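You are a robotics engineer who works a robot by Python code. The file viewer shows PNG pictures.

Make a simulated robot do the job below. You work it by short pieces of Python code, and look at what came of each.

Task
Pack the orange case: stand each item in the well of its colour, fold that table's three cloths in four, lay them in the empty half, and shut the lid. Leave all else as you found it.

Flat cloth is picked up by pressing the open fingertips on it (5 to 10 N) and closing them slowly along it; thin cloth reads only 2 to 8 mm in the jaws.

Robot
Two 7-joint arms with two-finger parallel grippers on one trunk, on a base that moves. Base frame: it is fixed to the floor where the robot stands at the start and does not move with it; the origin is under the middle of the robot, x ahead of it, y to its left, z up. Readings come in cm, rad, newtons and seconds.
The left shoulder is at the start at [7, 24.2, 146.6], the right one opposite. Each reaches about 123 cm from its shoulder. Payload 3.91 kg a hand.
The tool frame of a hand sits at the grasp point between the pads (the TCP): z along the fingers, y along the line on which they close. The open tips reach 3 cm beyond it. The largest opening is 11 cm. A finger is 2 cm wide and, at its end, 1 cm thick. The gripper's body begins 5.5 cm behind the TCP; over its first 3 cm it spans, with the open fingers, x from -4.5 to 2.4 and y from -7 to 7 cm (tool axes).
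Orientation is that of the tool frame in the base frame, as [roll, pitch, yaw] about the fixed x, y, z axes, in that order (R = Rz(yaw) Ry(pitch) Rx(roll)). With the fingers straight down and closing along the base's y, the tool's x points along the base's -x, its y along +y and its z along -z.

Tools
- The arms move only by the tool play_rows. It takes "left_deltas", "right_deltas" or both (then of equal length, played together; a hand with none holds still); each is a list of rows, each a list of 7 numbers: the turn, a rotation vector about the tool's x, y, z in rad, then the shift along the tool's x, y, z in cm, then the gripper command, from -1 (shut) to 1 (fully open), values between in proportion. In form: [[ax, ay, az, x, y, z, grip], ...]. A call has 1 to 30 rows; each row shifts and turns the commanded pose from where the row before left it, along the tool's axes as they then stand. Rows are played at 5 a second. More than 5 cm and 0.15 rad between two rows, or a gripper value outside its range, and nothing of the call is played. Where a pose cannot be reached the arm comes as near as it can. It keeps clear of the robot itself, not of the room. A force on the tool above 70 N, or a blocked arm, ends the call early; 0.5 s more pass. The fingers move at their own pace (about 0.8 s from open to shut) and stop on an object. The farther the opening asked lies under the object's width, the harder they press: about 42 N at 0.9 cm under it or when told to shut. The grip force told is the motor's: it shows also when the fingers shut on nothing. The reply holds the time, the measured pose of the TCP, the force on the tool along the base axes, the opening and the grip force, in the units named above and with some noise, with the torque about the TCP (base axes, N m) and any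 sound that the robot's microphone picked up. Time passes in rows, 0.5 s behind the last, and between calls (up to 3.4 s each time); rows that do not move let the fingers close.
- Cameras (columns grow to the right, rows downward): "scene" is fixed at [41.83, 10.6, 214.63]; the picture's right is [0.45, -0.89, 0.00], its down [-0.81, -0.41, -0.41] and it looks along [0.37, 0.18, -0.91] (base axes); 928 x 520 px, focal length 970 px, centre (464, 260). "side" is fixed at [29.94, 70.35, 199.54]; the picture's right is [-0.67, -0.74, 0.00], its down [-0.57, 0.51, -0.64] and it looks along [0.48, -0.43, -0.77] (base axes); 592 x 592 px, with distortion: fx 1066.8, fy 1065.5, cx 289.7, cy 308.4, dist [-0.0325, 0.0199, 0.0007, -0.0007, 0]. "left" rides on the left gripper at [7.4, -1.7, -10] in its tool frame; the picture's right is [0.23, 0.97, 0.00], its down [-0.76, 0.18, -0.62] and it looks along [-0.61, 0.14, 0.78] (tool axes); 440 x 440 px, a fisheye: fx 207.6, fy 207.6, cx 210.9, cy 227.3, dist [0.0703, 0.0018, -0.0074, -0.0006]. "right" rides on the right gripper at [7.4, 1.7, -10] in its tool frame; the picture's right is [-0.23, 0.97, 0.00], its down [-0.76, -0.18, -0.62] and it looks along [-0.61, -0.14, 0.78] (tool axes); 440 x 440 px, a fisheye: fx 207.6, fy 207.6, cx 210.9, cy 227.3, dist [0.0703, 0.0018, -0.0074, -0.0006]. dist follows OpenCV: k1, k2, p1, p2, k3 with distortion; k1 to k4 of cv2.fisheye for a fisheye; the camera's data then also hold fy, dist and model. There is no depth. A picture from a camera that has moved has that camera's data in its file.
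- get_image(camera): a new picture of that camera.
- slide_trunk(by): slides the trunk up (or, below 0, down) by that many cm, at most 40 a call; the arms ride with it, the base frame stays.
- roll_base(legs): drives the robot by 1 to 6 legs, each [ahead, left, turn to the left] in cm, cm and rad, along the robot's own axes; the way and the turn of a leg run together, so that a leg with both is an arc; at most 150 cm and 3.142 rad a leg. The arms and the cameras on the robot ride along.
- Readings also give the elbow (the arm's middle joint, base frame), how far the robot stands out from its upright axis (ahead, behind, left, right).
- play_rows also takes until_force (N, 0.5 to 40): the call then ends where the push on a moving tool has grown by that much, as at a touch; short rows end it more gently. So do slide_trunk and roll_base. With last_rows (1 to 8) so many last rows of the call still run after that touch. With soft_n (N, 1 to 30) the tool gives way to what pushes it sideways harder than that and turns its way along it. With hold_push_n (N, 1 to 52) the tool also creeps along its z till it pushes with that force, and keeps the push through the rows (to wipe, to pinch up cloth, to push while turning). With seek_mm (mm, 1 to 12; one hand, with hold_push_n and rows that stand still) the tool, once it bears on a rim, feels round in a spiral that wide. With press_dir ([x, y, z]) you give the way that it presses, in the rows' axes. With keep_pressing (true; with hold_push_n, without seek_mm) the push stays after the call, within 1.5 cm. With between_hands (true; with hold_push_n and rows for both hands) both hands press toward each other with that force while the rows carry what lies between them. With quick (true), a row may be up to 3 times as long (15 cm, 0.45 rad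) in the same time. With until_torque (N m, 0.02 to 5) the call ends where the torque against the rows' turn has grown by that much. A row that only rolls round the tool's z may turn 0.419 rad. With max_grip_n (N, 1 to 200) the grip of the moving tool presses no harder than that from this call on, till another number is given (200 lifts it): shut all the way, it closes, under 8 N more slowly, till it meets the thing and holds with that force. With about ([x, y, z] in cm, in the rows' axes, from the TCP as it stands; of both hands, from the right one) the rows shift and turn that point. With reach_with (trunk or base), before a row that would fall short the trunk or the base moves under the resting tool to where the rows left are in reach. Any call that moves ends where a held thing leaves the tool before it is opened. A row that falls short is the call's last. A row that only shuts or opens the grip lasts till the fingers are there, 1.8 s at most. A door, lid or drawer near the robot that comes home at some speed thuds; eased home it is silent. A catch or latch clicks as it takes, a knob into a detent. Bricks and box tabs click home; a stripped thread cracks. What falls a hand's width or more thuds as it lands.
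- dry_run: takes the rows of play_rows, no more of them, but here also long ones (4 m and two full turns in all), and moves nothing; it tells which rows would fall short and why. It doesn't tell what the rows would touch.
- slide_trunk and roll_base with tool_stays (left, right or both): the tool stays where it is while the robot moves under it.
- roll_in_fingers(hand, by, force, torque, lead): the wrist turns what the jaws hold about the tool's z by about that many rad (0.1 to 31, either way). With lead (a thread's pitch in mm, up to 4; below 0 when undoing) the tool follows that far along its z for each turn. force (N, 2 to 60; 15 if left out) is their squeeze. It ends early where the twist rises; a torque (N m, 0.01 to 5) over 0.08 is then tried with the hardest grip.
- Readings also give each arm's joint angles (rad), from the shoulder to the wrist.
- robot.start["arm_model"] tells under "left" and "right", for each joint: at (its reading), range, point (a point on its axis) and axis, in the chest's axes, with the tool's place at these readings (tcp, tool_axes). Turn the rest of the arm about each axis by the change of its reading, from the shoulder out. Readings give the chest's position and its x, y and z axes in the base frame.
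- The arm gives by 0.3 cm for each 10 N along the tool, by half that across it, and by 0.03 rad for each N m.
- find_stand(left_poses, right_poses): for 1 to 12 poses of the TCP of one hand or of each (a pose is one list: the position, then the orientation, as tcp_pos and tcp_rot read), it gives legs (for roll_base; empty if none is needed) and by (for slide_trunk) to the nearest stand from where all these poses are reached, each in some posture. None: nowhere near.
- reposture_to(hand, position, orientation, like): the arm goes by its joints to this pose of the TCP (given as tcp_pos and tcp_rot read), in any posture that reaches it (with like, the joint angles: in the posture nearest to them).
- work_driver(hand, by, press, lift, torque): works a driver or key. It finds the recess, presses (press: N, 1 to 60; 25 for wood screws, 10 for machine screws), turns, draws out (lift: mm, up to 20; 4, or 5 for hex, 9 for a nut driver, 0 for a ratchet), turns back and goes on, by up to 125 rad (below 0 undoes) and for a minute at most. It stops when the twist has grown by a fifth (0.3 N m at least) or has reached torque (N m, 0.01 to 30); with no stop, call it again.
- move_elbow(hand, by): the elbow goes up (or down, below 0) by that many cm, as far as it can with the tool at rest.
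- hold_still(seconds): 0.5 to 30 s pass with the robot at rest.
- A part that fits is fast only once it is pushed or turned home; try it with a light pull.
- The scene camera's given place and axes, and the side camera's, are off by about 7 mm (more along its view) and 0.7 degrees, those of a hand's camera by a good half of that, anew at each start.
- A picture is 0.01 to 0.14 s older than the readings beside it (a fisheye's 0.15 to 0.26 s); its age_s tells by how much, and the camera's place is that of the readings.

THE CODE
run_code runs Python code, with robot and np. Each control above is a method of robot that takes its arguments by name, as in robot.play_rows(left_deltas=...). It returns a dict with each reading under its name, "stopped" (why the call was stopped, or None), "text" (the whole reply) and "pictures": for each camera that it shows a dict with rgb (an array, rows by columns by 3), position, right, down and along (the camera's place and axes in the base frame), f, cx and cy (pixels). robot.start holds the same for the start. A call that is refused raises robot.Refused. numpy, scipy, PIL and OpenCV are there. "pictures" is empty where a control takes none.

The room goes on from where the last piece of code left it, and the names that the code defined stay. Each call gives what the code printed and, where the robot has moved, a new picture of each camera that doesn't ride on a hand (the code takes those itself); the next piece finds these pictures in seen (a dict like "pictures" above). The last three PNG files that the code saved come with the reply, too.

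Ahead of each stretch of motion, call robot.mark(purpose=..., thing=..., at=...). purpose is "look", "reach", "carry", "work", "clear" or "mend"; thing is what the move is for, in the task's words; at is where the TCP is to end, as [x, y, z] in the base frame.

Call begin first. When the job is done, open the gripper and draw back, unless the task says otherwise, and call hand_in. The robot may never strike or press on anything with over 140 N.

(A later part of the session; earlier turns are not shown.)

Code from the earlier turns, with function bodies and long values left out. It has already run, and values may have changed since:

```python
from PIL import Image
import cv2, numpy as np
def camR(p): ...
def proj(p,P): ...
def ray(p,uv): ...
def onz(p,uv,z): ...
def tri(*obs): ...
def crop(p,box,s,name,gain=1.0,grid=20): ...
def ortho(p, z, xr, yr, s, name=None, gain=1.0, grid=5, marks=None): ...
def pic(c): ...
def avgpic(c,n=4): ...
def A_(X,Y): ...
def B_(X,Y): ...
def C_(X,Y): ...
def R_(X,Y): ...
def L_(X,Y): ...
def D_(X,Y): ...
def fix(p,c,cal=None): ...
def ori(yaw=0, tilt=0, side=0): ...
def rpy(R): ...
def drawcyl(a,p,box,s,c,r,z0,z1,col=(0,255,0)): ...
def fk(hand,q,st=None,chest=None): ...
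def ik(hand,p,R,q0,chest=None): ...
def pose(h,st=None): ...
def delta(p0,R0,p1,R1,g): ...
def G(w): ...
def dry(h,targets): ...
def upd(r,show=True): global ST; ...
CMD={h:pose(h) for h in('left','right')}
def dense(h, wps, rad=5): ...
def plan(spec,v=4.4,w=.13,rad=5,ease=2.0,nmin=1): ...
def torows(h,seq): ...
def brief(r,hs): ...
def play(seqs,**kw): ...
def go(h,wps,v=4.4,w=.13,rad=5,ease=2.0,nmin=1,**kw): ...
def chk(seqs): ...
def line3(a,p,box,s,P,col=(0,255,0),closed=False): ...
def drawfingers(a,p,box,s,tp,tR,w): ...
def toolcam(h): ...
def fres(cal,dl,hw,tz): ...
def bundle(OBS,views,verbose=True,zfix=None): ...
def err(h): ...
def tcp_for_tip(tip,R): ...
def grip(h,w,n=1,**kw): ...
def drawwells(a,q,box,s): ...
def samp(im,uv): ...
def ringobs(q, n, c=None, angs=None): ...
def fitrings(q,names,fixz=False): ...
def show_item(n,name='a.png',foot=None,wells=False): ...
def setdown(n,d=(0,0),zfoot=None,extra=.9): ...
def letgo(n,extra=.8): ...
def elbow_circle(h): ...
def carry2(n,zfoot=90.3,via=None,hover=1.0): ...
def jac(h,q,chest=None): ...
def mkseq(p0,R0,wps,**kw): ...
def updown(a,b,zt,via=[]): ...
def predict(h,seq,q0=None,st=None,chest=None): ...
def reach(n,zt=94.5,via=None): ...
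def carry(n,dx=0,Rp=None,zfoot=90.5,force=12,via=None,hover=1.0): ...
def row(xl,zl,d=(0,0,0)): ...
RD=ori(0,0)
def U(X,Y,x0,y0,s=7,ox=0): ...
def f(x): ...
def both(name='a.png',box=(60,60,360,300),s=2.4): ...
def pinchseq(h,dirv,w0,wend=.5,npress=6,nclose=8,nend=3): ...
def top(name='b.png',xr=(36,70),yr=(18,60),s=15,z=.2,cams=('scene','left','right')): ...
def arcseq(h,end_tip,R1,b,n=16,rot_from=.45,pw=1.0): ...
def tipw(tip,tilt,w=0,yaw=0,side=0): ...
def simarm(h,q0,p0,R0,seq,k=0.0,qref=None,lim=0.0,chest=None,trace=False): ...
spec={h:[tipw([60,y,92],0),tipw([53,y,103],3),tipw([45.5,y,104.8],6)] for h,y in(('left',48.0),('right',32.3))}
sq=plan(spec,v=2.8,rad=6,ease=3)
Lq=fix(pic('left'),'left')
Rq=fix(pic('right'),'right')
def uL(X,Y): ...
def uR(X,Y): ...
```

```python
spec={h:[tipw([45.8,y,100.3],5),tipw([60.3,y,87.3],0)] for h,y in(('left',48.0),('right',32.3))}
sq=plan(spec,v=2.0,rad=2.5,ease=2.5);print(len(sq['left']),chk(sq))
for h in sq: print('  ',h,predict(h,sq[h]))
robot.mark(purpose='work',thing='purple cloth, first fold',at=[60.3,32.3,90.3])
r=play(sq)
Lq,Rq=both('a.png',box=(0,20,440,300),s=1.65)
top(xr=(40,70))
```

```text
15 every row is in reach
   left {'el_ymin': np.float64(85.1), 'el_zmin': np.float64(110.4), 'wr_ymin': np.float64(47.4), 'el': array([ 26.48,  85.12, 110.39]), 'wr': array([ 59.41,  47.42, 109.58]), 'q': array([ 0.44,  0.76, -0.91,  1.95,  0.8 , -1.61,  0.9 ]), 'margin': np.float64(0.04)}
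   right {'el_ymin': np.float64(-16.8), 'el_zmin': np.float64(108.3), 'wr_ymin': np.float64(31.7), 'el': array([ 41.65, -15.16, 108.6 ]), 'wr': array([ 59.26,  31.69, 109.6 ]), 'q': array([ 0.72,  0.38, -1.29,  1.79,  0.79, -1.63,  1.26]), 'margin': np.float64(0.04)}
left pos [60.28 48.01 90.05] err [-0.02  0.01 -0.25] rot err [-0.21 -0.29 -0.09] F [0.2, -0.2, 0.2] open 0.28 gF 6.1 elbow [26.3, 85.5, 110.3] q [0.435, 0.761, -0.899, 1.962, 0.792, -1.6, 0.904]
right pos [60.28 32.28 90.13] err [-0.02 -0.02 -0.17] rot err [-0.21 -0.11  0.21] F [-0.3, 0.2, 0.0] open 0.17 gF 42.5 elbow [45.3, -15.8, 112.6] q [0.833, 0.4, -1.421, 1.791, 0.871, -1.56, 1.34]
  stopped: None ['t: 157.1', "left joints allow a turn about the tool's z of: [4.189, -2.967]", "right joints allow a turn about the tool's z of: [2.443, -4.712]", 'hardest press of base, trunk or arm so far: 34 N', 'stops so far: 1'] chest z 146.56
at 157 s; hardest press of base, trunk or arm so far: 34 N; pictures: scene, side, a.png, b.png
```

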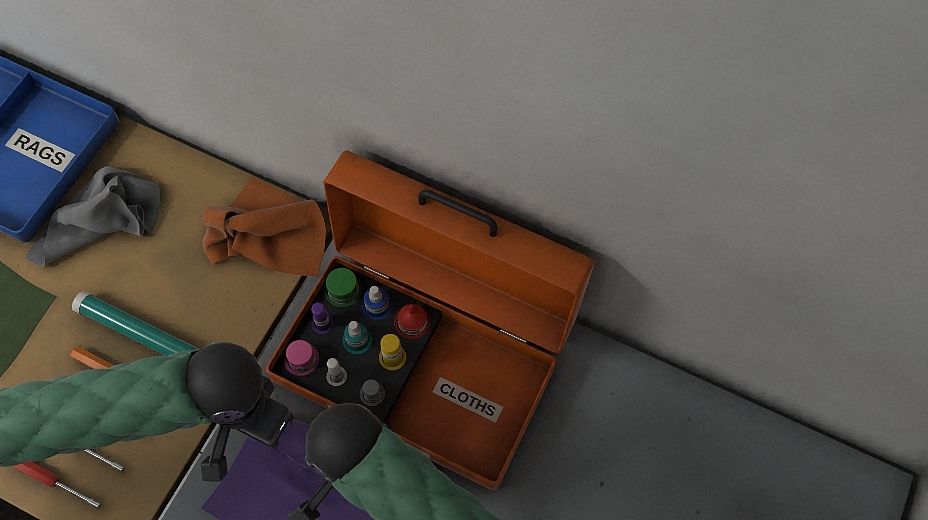

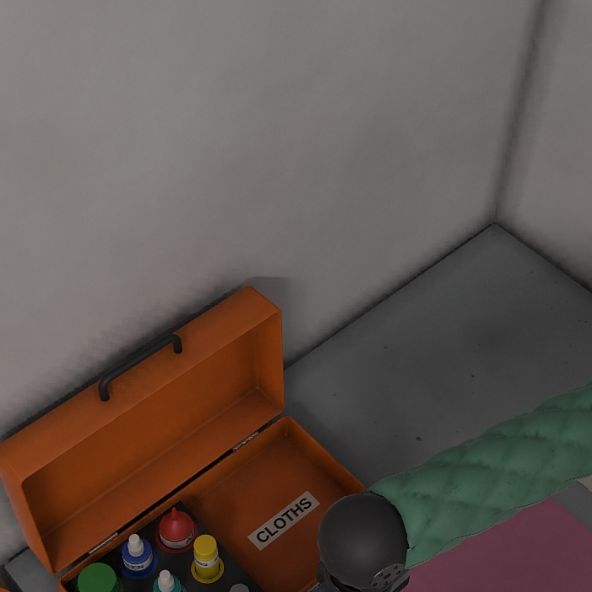

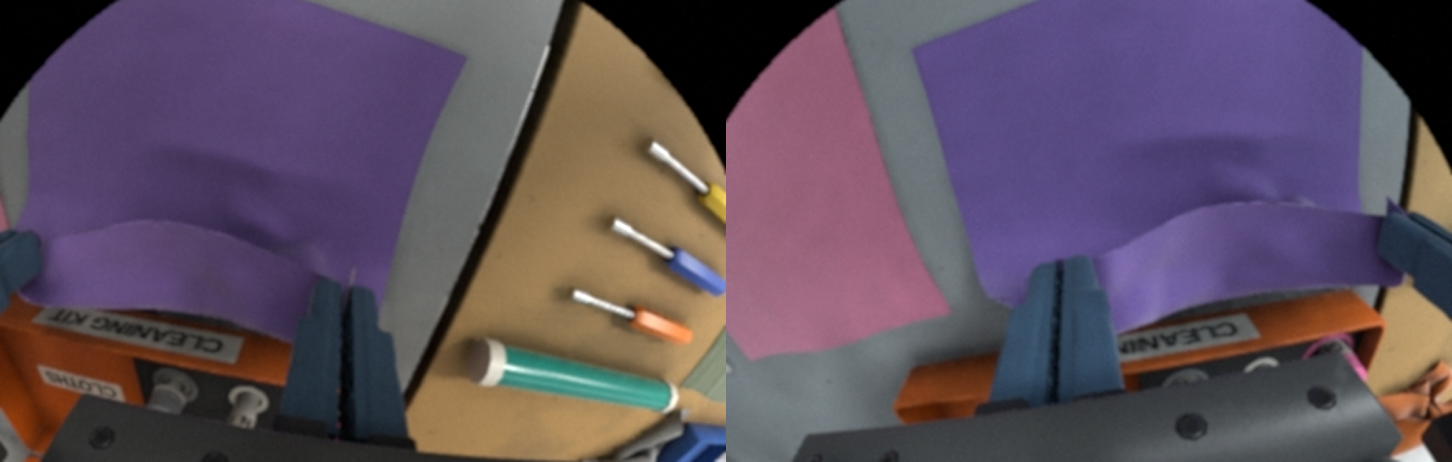

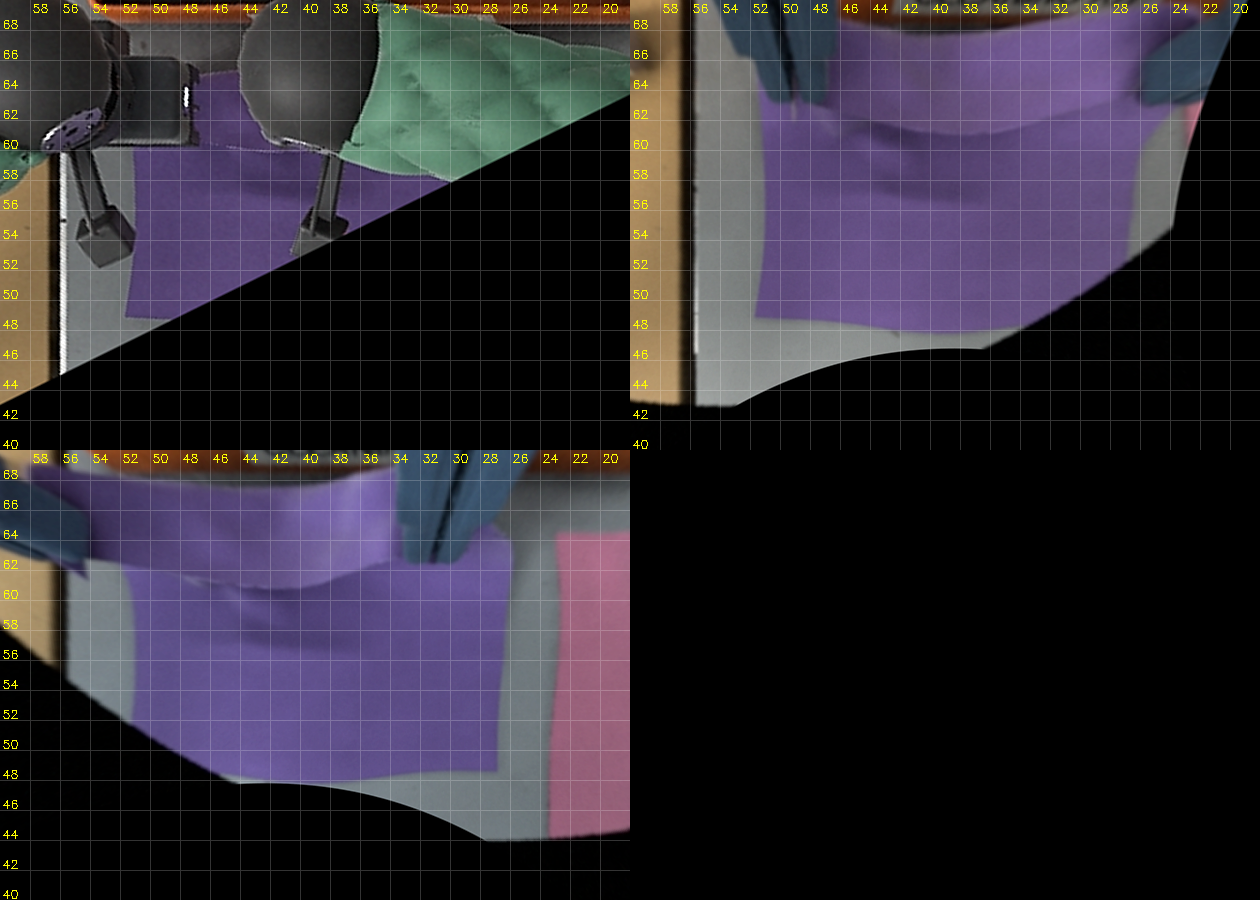

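```python
spec={h:[tipw([54,y+.3,86.3],0),tipw([49.3,y,81.5],0)] for h,y in(('left',47.05),('right',31.45))}
sq=plan(spec,v=1.8,rad=4,ease=2.5);print(len(sq['left']),chk(sq))
for h in sq: print('  ',h,predict(h,sq[h]))
robot.mark(purpose='work',thing='purple cloth, first fold',at=[49.3,31.45,84.3])
r=play(sq)
Lq,Rq=both('a.png',box=(0,60,440,300),s=1.65)
top(xr=(40,70))
```

```text
10 every row is in reach
   left {'el_ymin': np.float64(85.4), 'el_zmin': np.float64(109.4), 'wr_ymin': np.float64(46.6), 'el': array([ 19.5 ,  87.27, 109.41]), 'wr': array([ 48.24,  46.64, 104.  ]), 'q': array([ 0.27,  0.81, -0.96,  2.07,  0.66, -1.51,  1.  ]), 'margin': np.float64(0.41)}
   right {'el_ymin': np.float64(-18.2), 'el_zmin': np.float64(108.6), 'wr_ymin': np.float64(31.0), 'el': array([ 40.27, -18.16, 108.64]), 'wr': array([ 48.32,  31.03, 103.98]), 'q': array([ 0.72,  0.44, -1.51,  1.91,  0.73, -1.53,  1.46]), 'margin': np.float64(0.44)}
left pos [49.32 47.05 84.23] err [ 0.02  0.   -0.27] rot err [-0.02 -0.11 -0.09] F [0.4, -0.3, 0.2] open 0.28 gF 6.7 elbow [19.8, 87.5, 109.2] q [0.279, 0.812, -0.963, 2.065, 0.667, -1.515, 1.0]
right pos [49.28 31.41 84.24] err [-0.02 -0.04 -0.26] rot err [-0.21 -0.11  0.21] F [0.3, 0.0, -0.2] open 0.17 gF 42.2 elbow [40.2, -17.8, 108.4] q [0.71, 0.44, -1.503, 1.901, 0.731, -1.531, 1.449]
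  stopped: None ['t: 159.6', "left joints allow a turn about the tool's z of: [4.712, -2.967]", "right joints allow a turn about the tool's z of: [2.443, -5.061]", 'hardest press of base, trunk or arm so far: 34 N', 'stops so far: 1'] chest z 146.44
at 160 s; hardest press of base, trunk or arm so far: 34 N; pictures: scene, side, a.png, b.png
```

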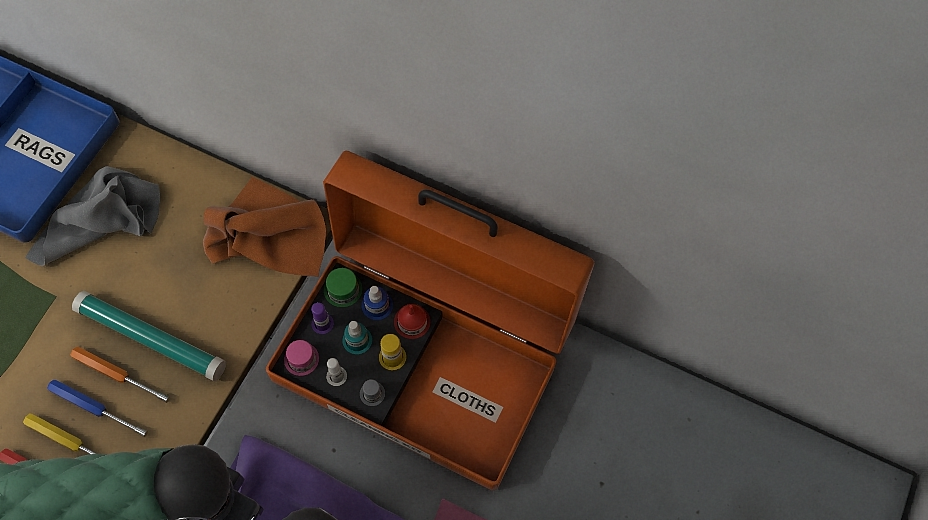

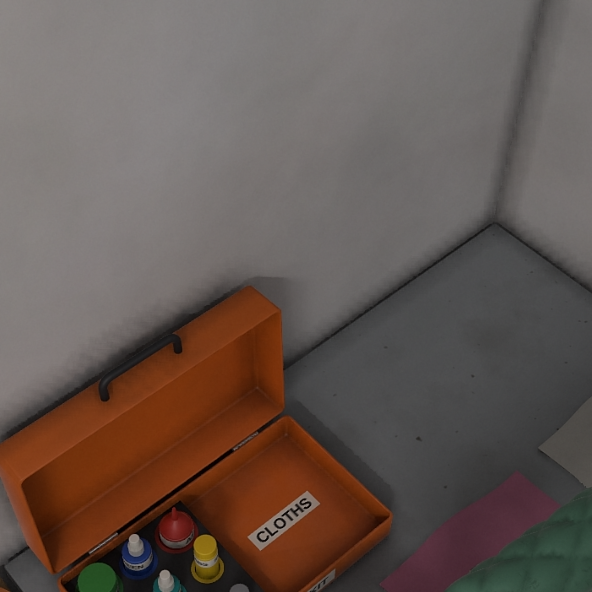

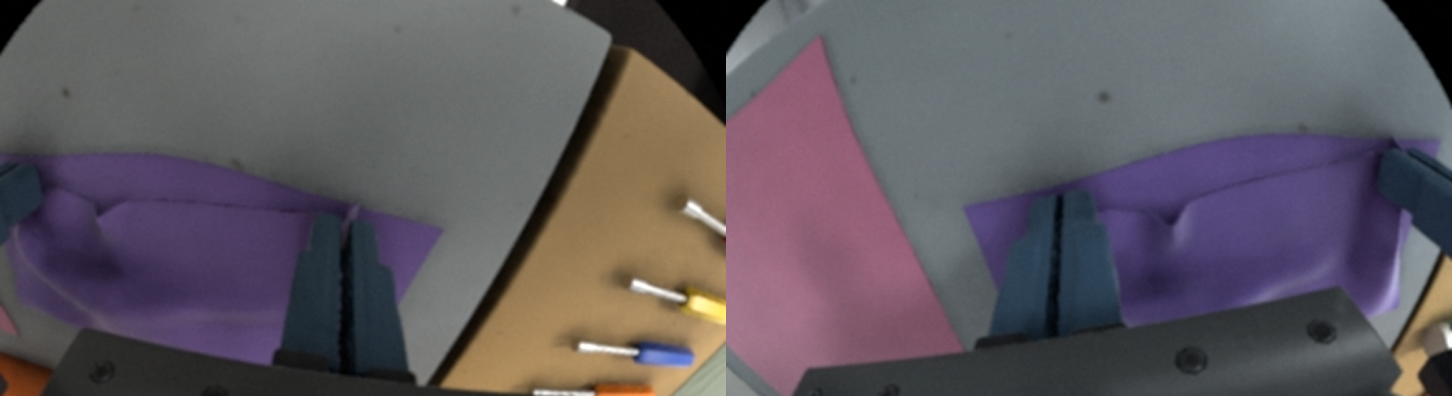

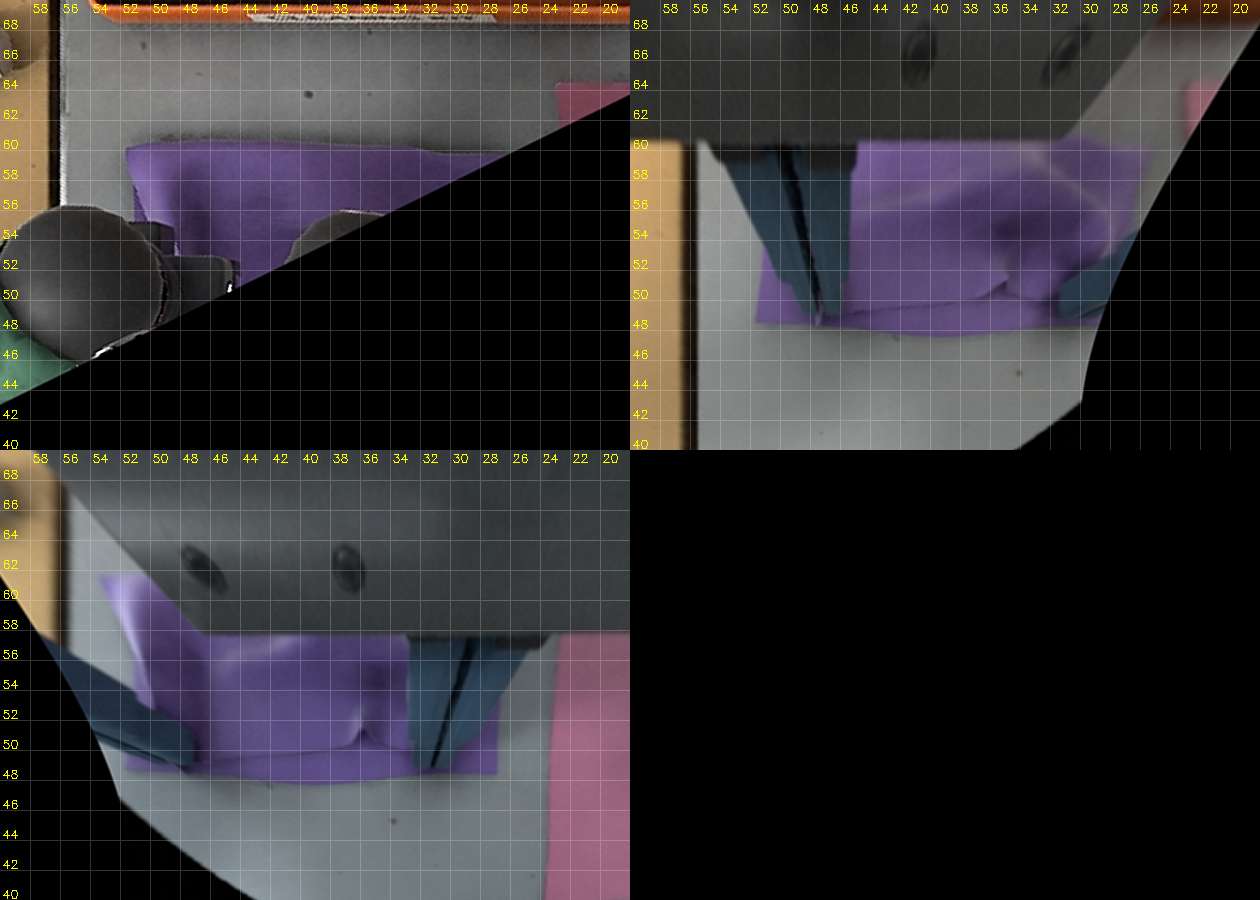

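```python
def relseq(h,d0,dirv,w=4.0,n=5):
    p,R=CMD[h];d0=np.array(d0,float);dirv=np.array(dirv,float)
    s=[(p+d0*.5,R,0),(p+d0,R,0)]
    for k in range(1,n+1): wk=.3+(w-.3)*k/n;s.append((p+d0+dirv*(wk-.3)/2,R,wk))
    return s
sq={'left':relseq('left',[-.5,.3,0],[0,1,0]),'right':relseq('right',[-.7,-.6,0],[0,-1,0])}
robot.mark(purpose='clear',thing='purple cloth',at=[48.6,29,84.3])
r=play(sq)
Lq,Rq=both('a.png',box=(0,60,440,300),s=1.65)
top(xr=(40,70))
```

```text
left pos [48.82 49.19 84.21] err [ 0.02 -0.01 -0.29] rot err [-0.32  0.11 -0.09] F [0.5, -0.4, 0.0] open 3.99 gF 0.0 elbow [18.8, 89.0, 110.6] q [0.262, 0.852, -0.948, 2.07, 0.688, -1.484, 0.983]
right pos [48.54 29.01 84.3 ] err [-0.06  0.01 -0.2 ] rot err [-0.02  0.23  0.21] F [0.3, 0.1, 0.0] open 3.95 gF 0.1 elbow [39.4, -20.2, 109.1] q [0.707, 0.487, -1.508, 1.936, 0.733, -1.515, 1.445]
  stopped: None ['t: 161.6', "left joints allow a turn about the tool's z of: [4.363, -3.142]", "right joints allow a turn about the tool's z of: [2.618, -5.061]", 'hardest press of base, trunk or arm so far: 34 N', 'stops so far: 1'] chest z 146.53
at 162 s; hardest press of base, trunk or arm so far: 34 N; pictures: scene, side, a.png, b.png
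```

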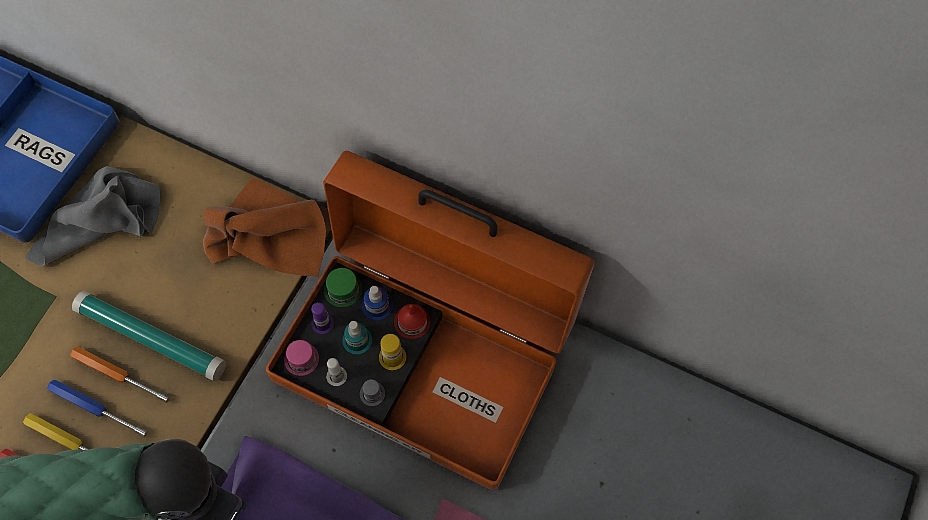

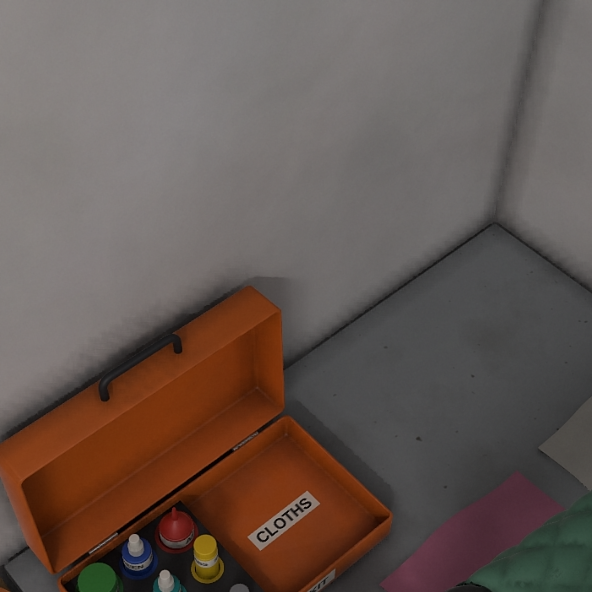

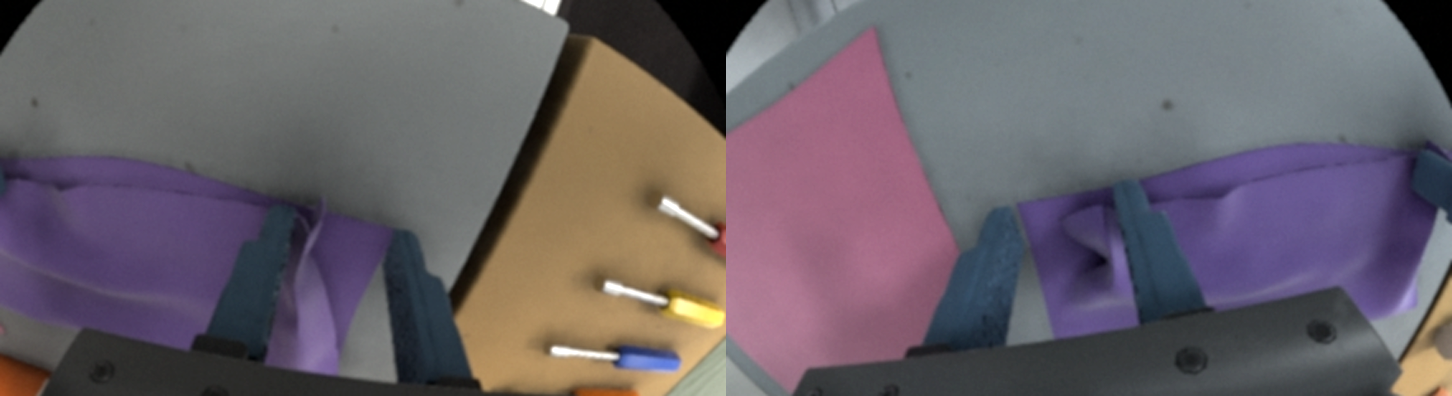

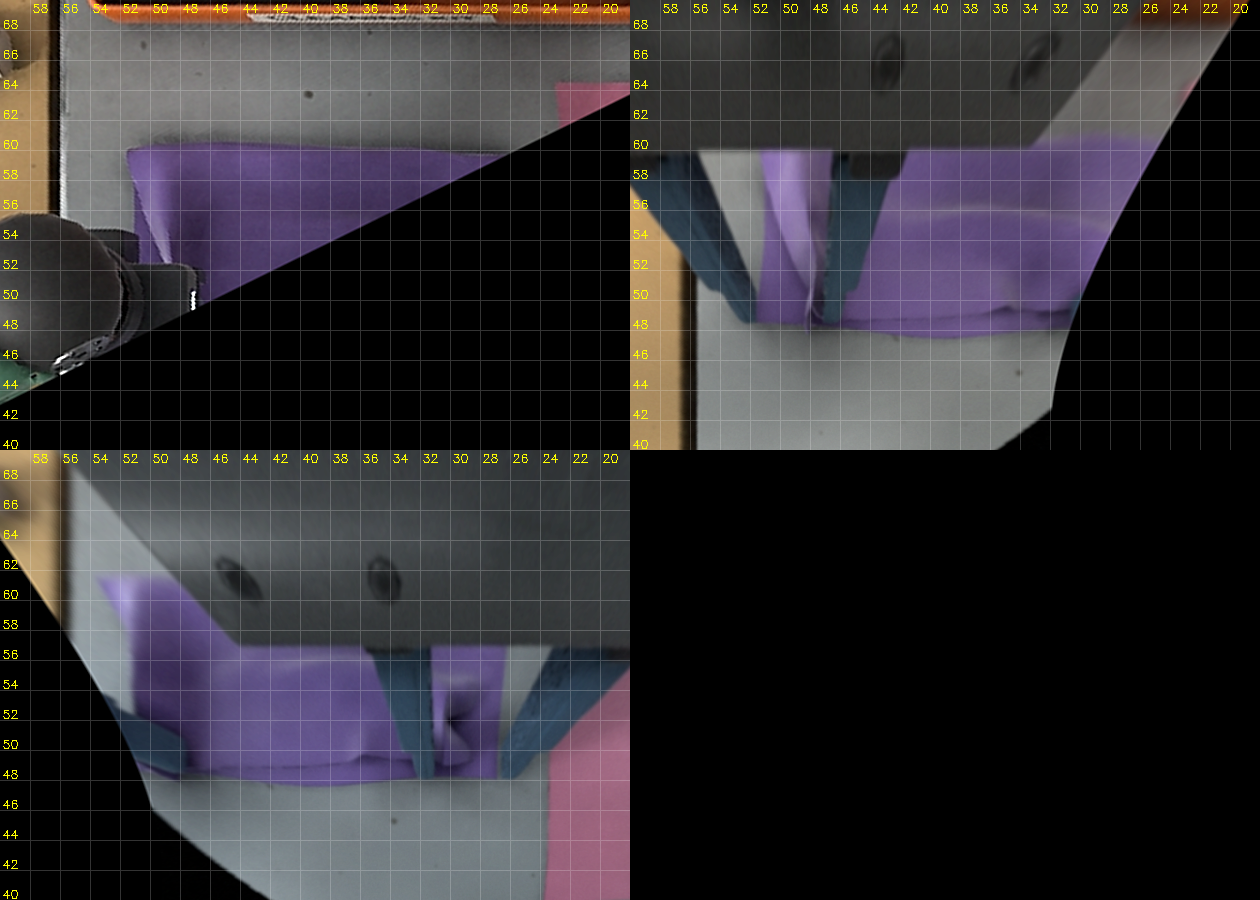

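```python
Lq=fix(avgpic('left',6),'left');Rq=fix(avgpic('right',6),'right')
def enh(a):
    a=a.astype(float);g=cv2.GaussianBlur(a,(0,0),25);return np.clip((a-g)*2.2+g*1.1,0,255).astype(np.uint8)
Image.fromarray(np.hstack([enh(crop(Lq,(140,160,260,300),6,None,1.5,0)),enh(crop(Rq,(150,150,270,290),6,None,1.7,0))])).save('a.png')
s_=avgpic('scene',6);Image.fromarray(enh(crop(s_,(200,420,420,520),6,None,1.8,0))).save('b.png')
```

```text
at 162 s; hardest press of base, trunk or arm so far: 34 N; pictures: a.png, b.png
```

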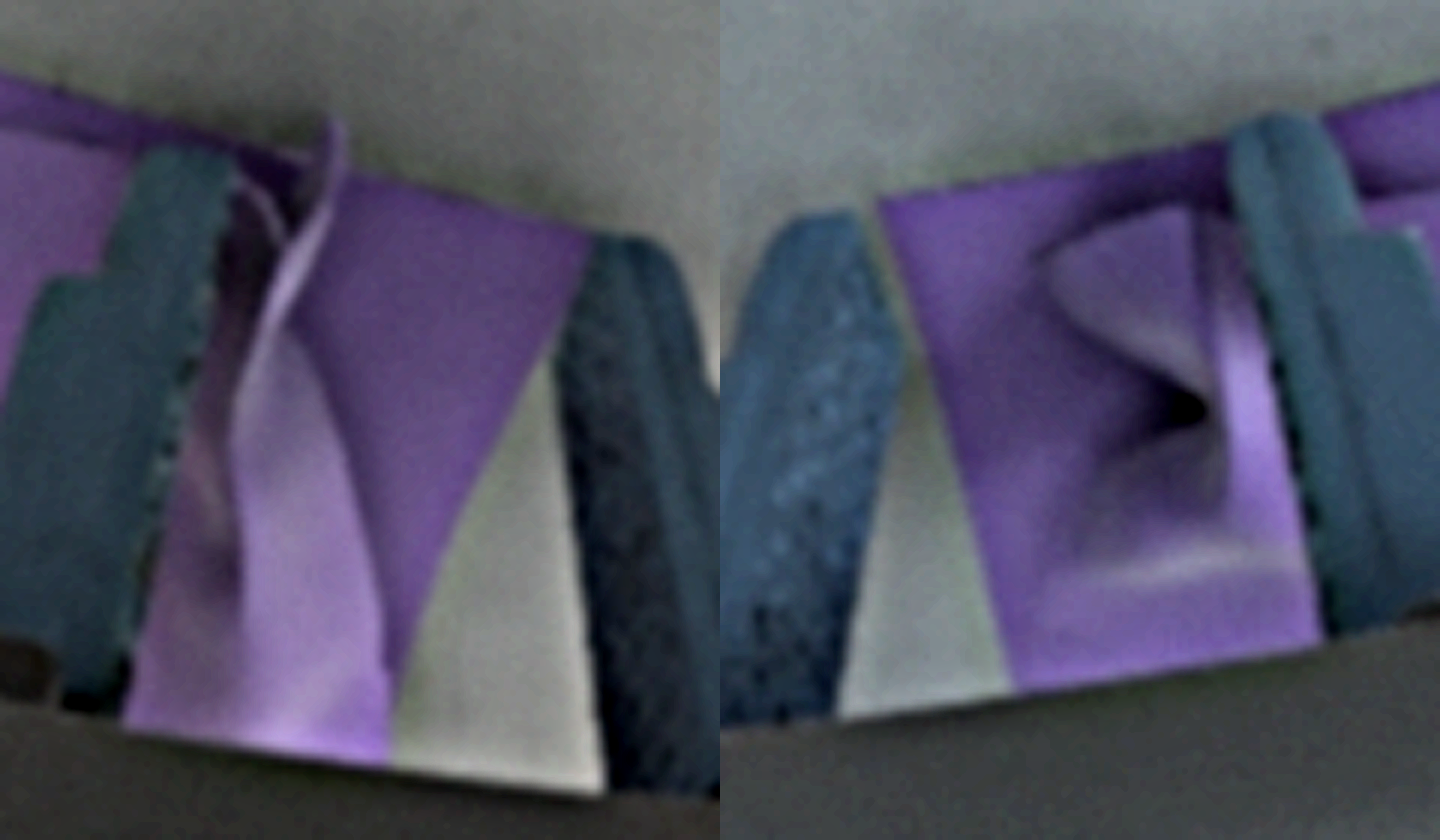

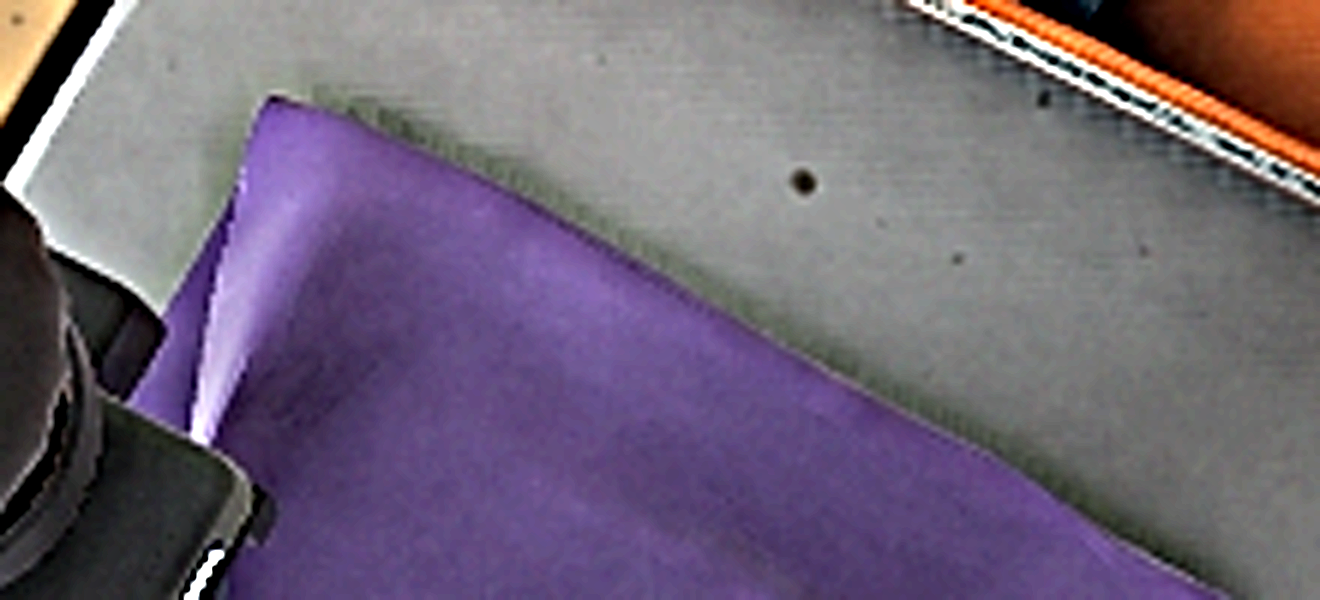

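```python
c=CMD['right'][0];cl=CMD['left'][0];e=err('right');W1=6.0
tg=np.array([54.6,39.2,84.0])-e
sq=plan({'right':[(c+[0,0,4],),(tg+[0,0,4],RD,W1),(tg,RD,W1)],'left':[(cl+[0,.5,4],),((46,60,94),ori(0,8)),((45,63,96),ori(0,10))]},v=3,rad=[2,2.5]);print(len(sq['left']),chk(sq))
for h in sq: print('  ',h,predict(h,sq[h]))
robot.mark(purpose='reach',thing='purple cloth, middle line',at=[54.6,39.2,83.3])
r=play(sq)
Lq,Rq=both('a.png',box=(0,60,440,300),s=1.65)
top(xr=(40,70))
```

```text
9 every row is in reach
   right {'el_ymin': np.float64(-20.6), 'el_zmin': np.float64(108.3), 'wr_ymin': np.float64(28.6), 'el': array([ 43.33,  -9.95, 108.28]), 'wr': array([ 53.75,  38.78, 103.48]), 'q': array([ 0.76,  0.28, -1.49,  1.71,  0.77, -1.52,  1.41]), 'margin': np.float64(0.43)}
   left {'el_ymin': np.float64(89.1), 'el_zmin': np.float64(111.1), 'wr_ymin': np.float64(49.0), 'el': array([ 11.63, 100.89, 128.75]), 'wr': array([ 40.93,  62.7 , 115.02]), 'q': array([ 0.13,  1.27, -0.8 ,  2.32,  0.73, -1.24,  1.02]), 'margin': np.float64(0.19)}
right pos [54.64 39.17 83.96] err [-0.02 -0.02 -0.24] rot err [-0.09  0.23  0.21] F [0.2, 0.1, 0.0] open 5.98 gF 0.1 elbow [43.6, -9.9, 108.3] q [0.757, 0.286, -1.485, 1.712, 0.777, -1.524, 1.408]
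left pos [45.06 62.99 95.73] err [ 0.06 -0.01 -0.27] rot err [ 0.09  0.2  -0.19] F [0.2, -0.4, 0.0] open 3.99 gF 0.0 elbow [12.0, 101.1, 128.2] q [0.134, 1.264, -0.801, 2.327, 0.724, -1.257, 1.021]
  stopped: None ['t: 163.8', "left joints allow a turn about the tool's z of: [4.189, -3.316]", "right joints allow a turn about the tool's z of: [2.269, -4.887]", 'hardest press of base, trunk or arm so far: 34 N', 'stops so far: 1'] chest z 146.53
at 164 s; hardest press of base, trunk or arm so far: 34 N; pictures: scene, side, a.png, b.png
```

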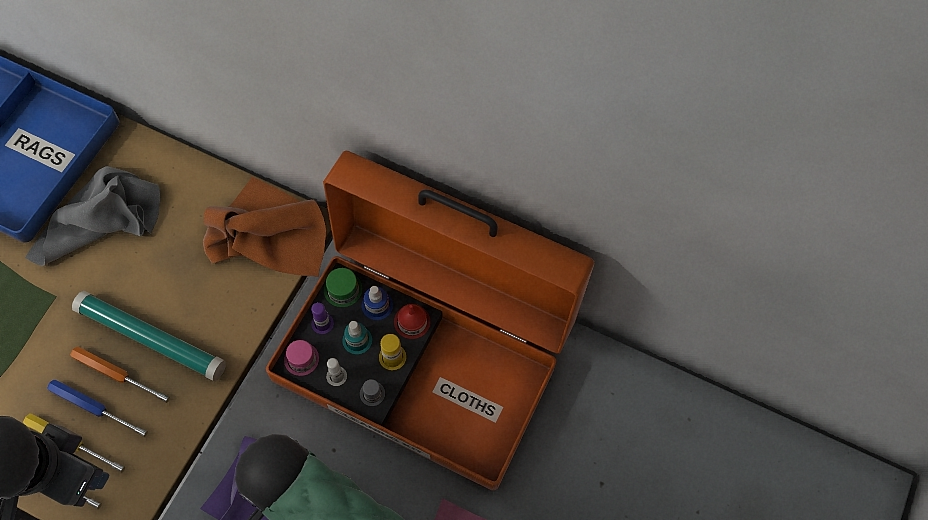

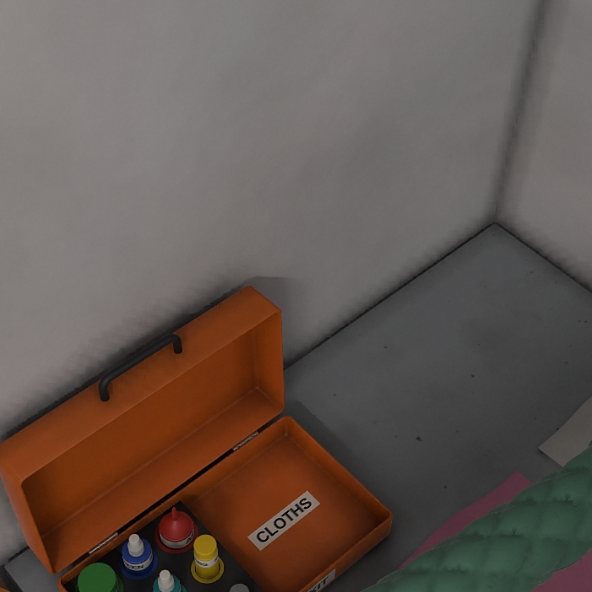

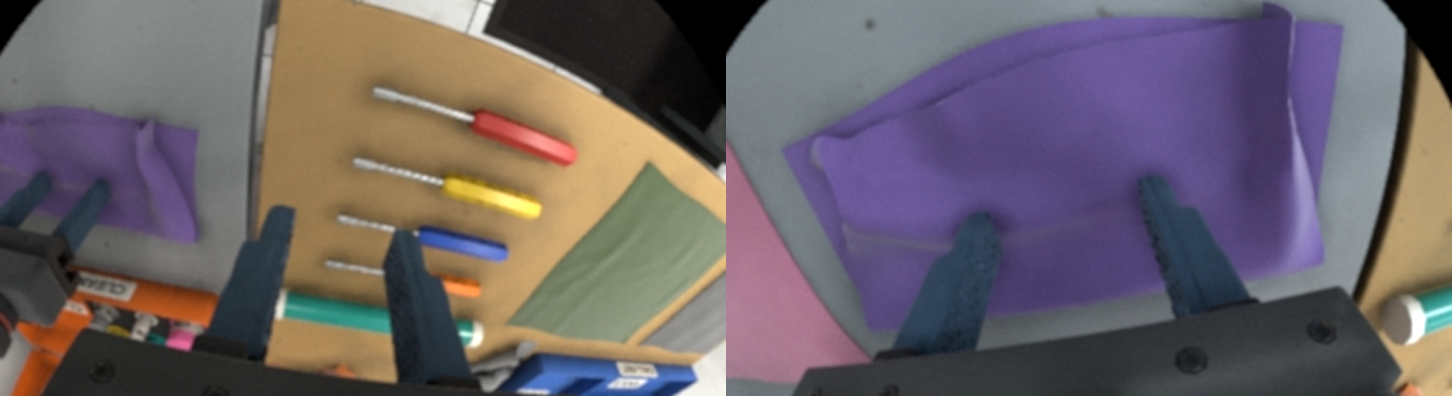

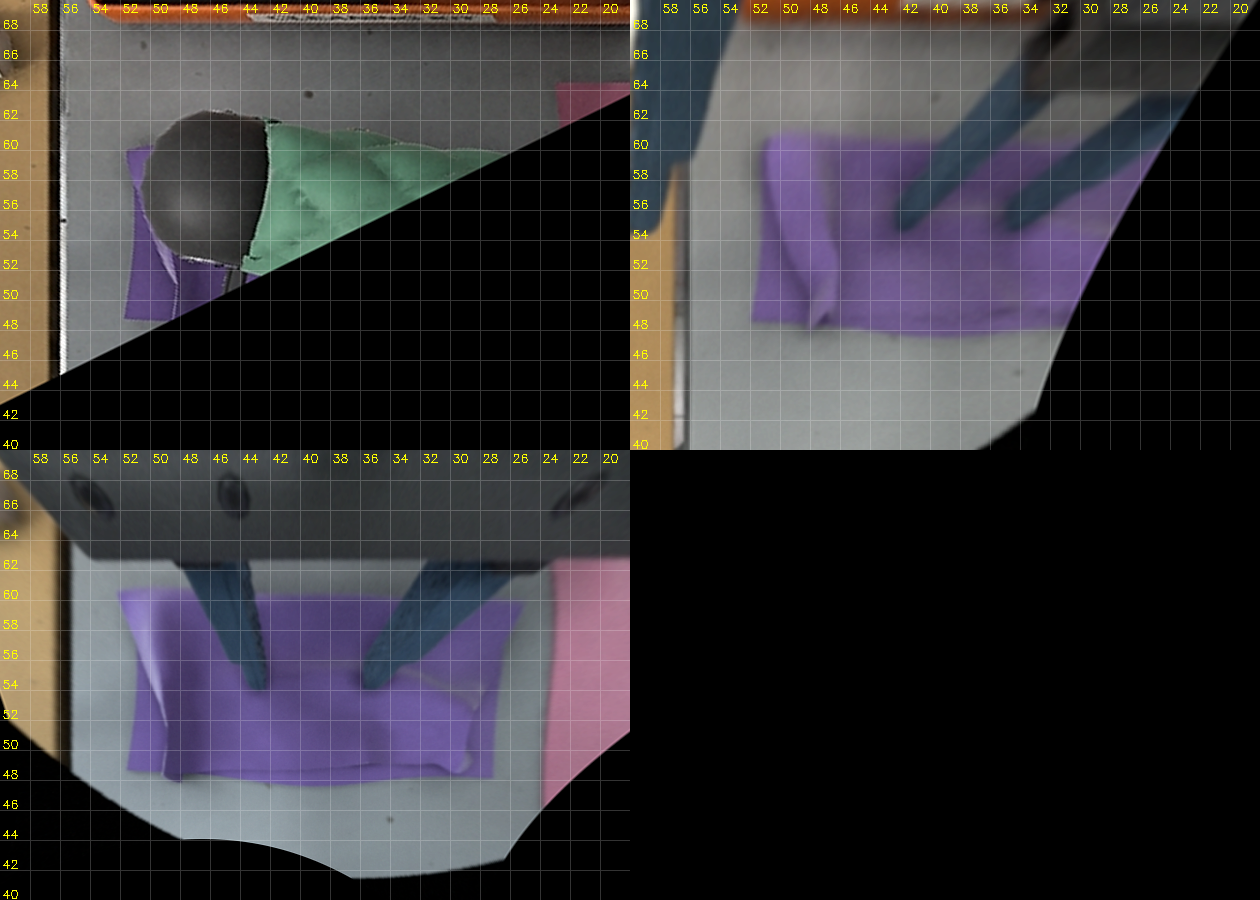

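```python
sq={'right':pinchseq('right',[0,0,0],W1,wend=1.0,npress=4,nclose=7,nend=2)}
robot.mark(purpose='work',thing='purple cloth (pinch up middle line)',at=[54.6,39.2,83.3])
r=play(sq,hold_push_n=8)
Lq,Rq=both('a.png',box=(0,40,440,300),s=1.65)
top(xr=(40,70))
```

```text
right pos [54.63 39.21 83.24] err [-0.03  0.02 -0.96] rot err [-0.09 -0.4  -0.32] F [1.3, -0.6, 8.3] open 0.73 gF 6.5 elbow [43.2, -9.7, 108.0] q [0.747, 0.284, -1.485, 1.703, 0.756, -1.515, 1.414]
  stopped: None ['t: 172.8', "right joints allow a turn about the tool's z of: [2.269, -4.887]", 'hardest press of base, trunk or arm so far: 34 N', 'stops so far: 1'] chest z 146.54
at 173 s; hardest press of base, trunk or arm so far: 34 N; pictures: scene, side, a.png, b.png
```

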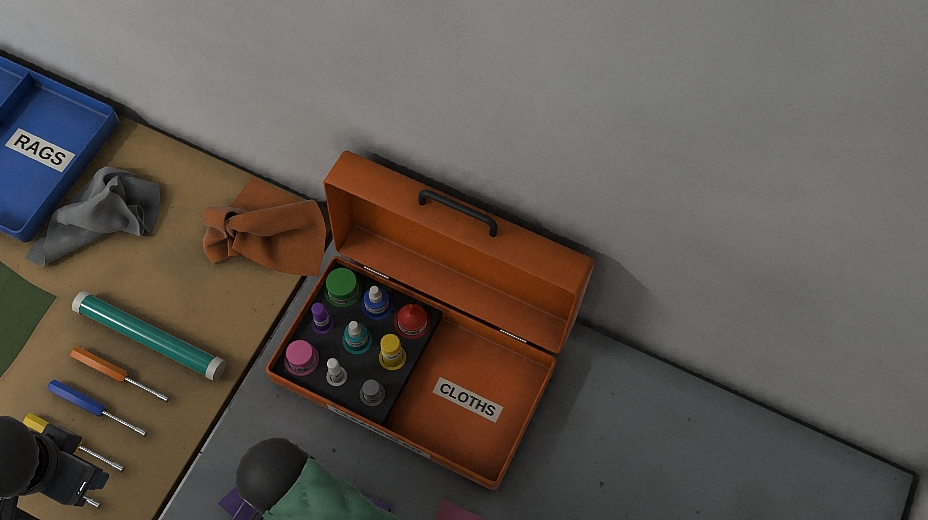

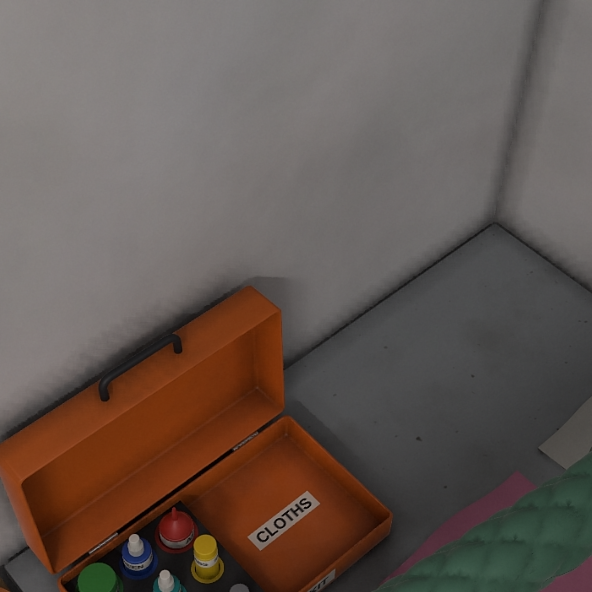

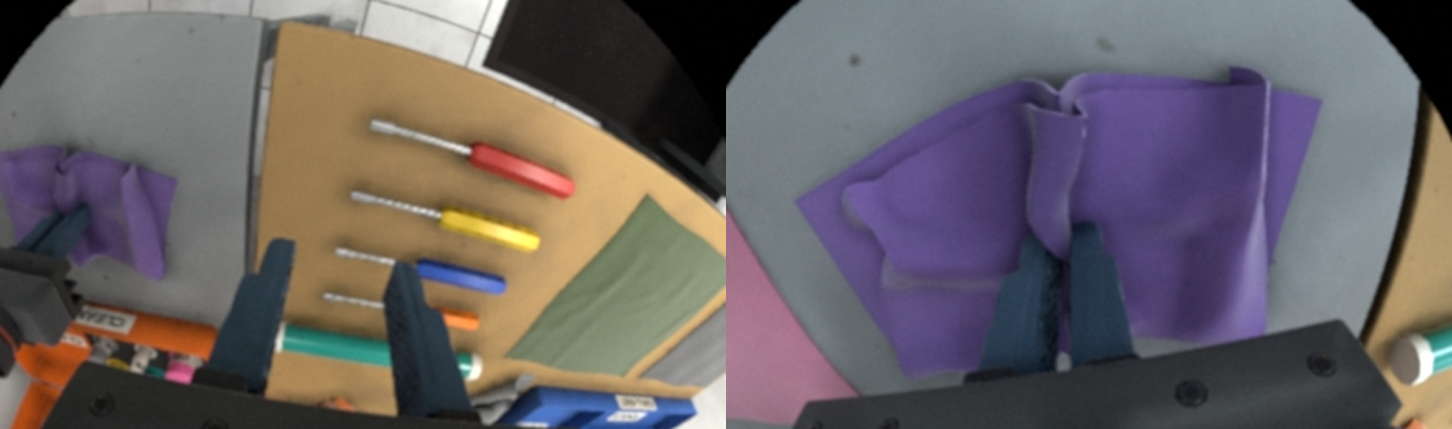

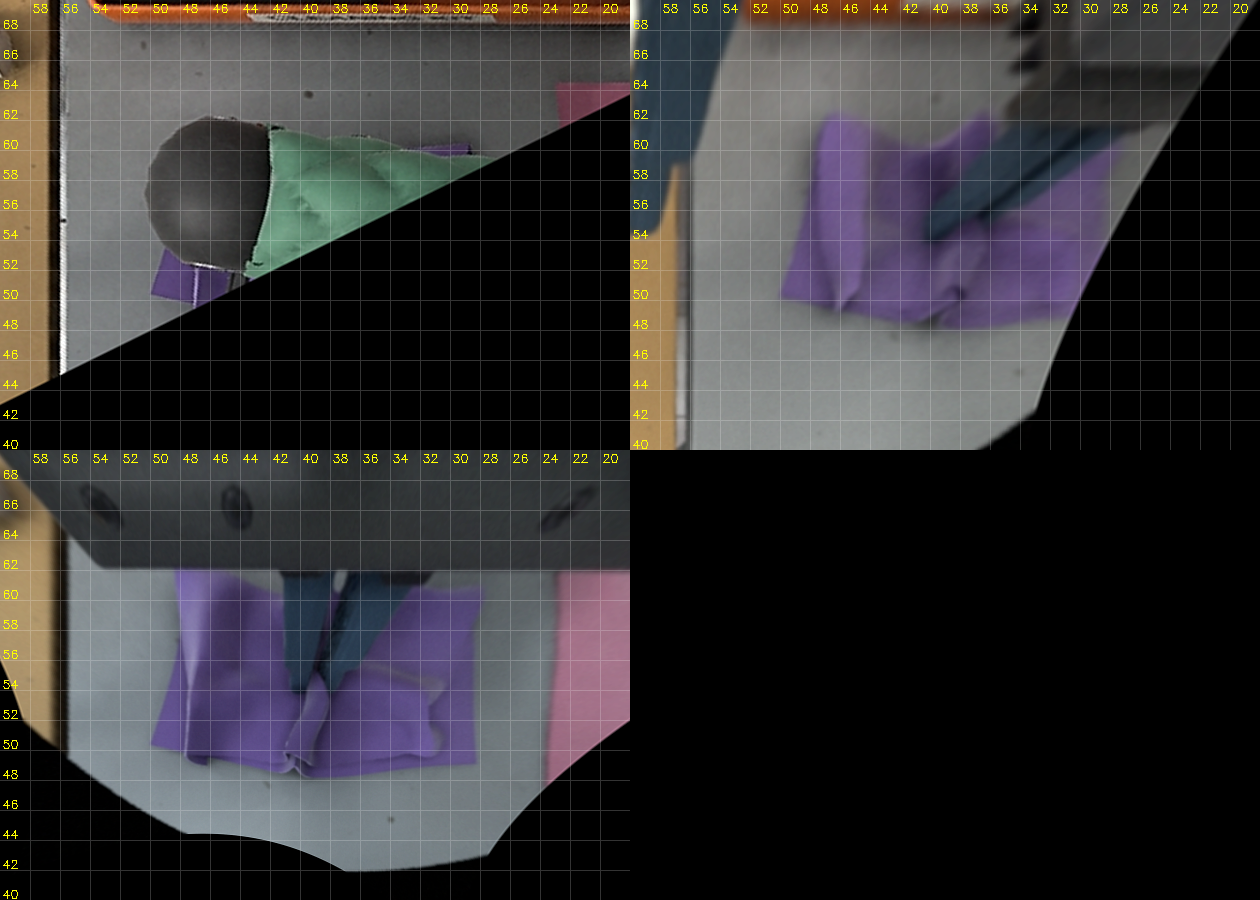

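```python
CMD['right']=(CMD['right'][0],RD)
sq=plan({'right':[tipw([54.6,39.4,88],0),tipw([54.6,45,93.5],0)]},v=1.8,rad=4,ease=2.5);print(len(sq['right']),chk(sq),predict('right',sq['right']))
robot.mark(purpose='work',thing='purple cloth, second fold',at=[54.6,45,96.5])
r=play(sq)
```

```text
11 every row is in reach {'el_ymin': np.float64(-10.1), 'el_zmin': np.float64(108.2), 'wr_ymin': np.float64(38.8), 'el': array([ 47.24,  -4.84, 111.35]), 'wr': array([ 53.59,  44.59, 116.11]), 'q': array([ 0.84,  0.19, -1.41,  1.8 ,  0.86, -1.71,  1.5 ]), 'margin': np.float64(0.3)}
right pos [54.63 44.93 96.15] err [ 0.03 -0.07 -0.35] rot err [ 0.02 -0.11 -0.03] F [0.1, 0.1, -0.3] open 0.28 gF 42.2 elbow [47.3, -5.0, 110.9] q [0.836, 0.194, -1.41, 1.803, 0.857, -1.709, 1.494]
  stopped: None ['t: 175.4', "right joints allow a turn about the tool's z of: [1.92, -4.712]", 'hardest press of base, trunk or arm so far: 34 N', 'stops so far: 1'] chest z 146.47
at 176 s; hardest press of base, trunk or arm so far: 34 N; pictures: scene, side
```

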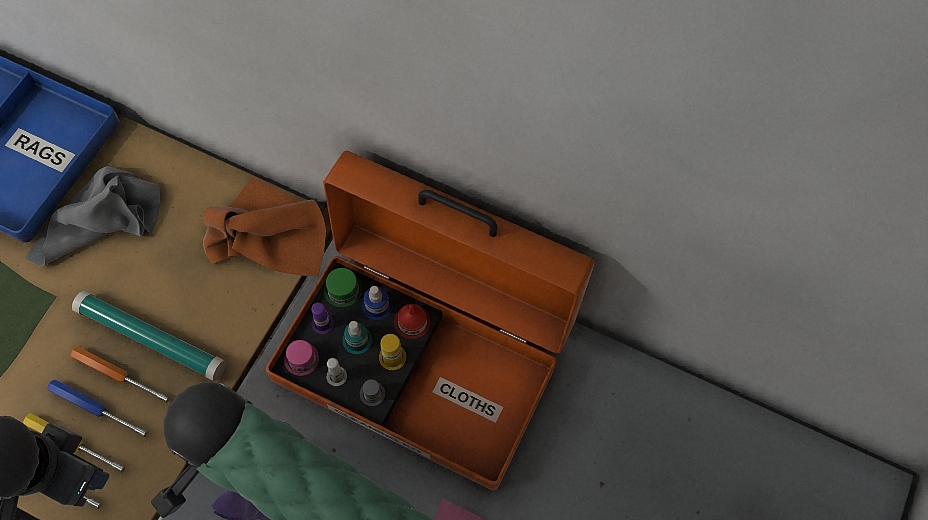

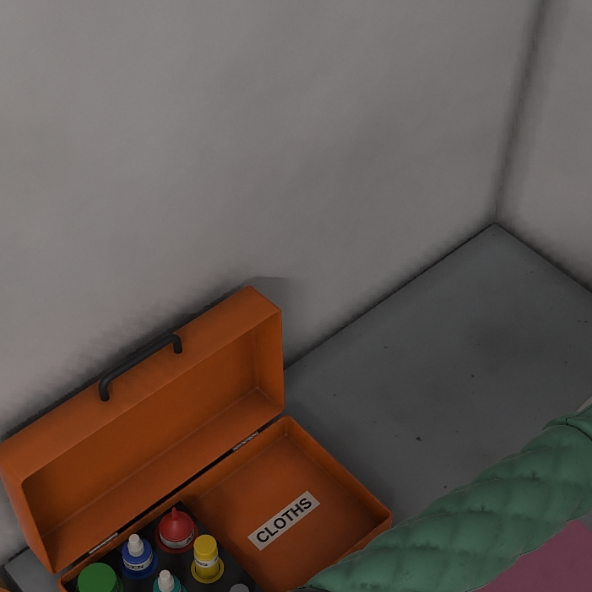

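```python
Lq=fix(avgpic('left',2),'left');Rq=fix(avgpic('right',2),'right')
Image.fromarray(np.hstack([crop(Lq,(0,90,160,310),4,None,1.6),crop(Rq,(110,70,290,290),4,None,1.8)])).save('a.png')
```

```text
at 176 s; hardest press of base, trunk or arm so far: 34 N; pictures: a.png
```

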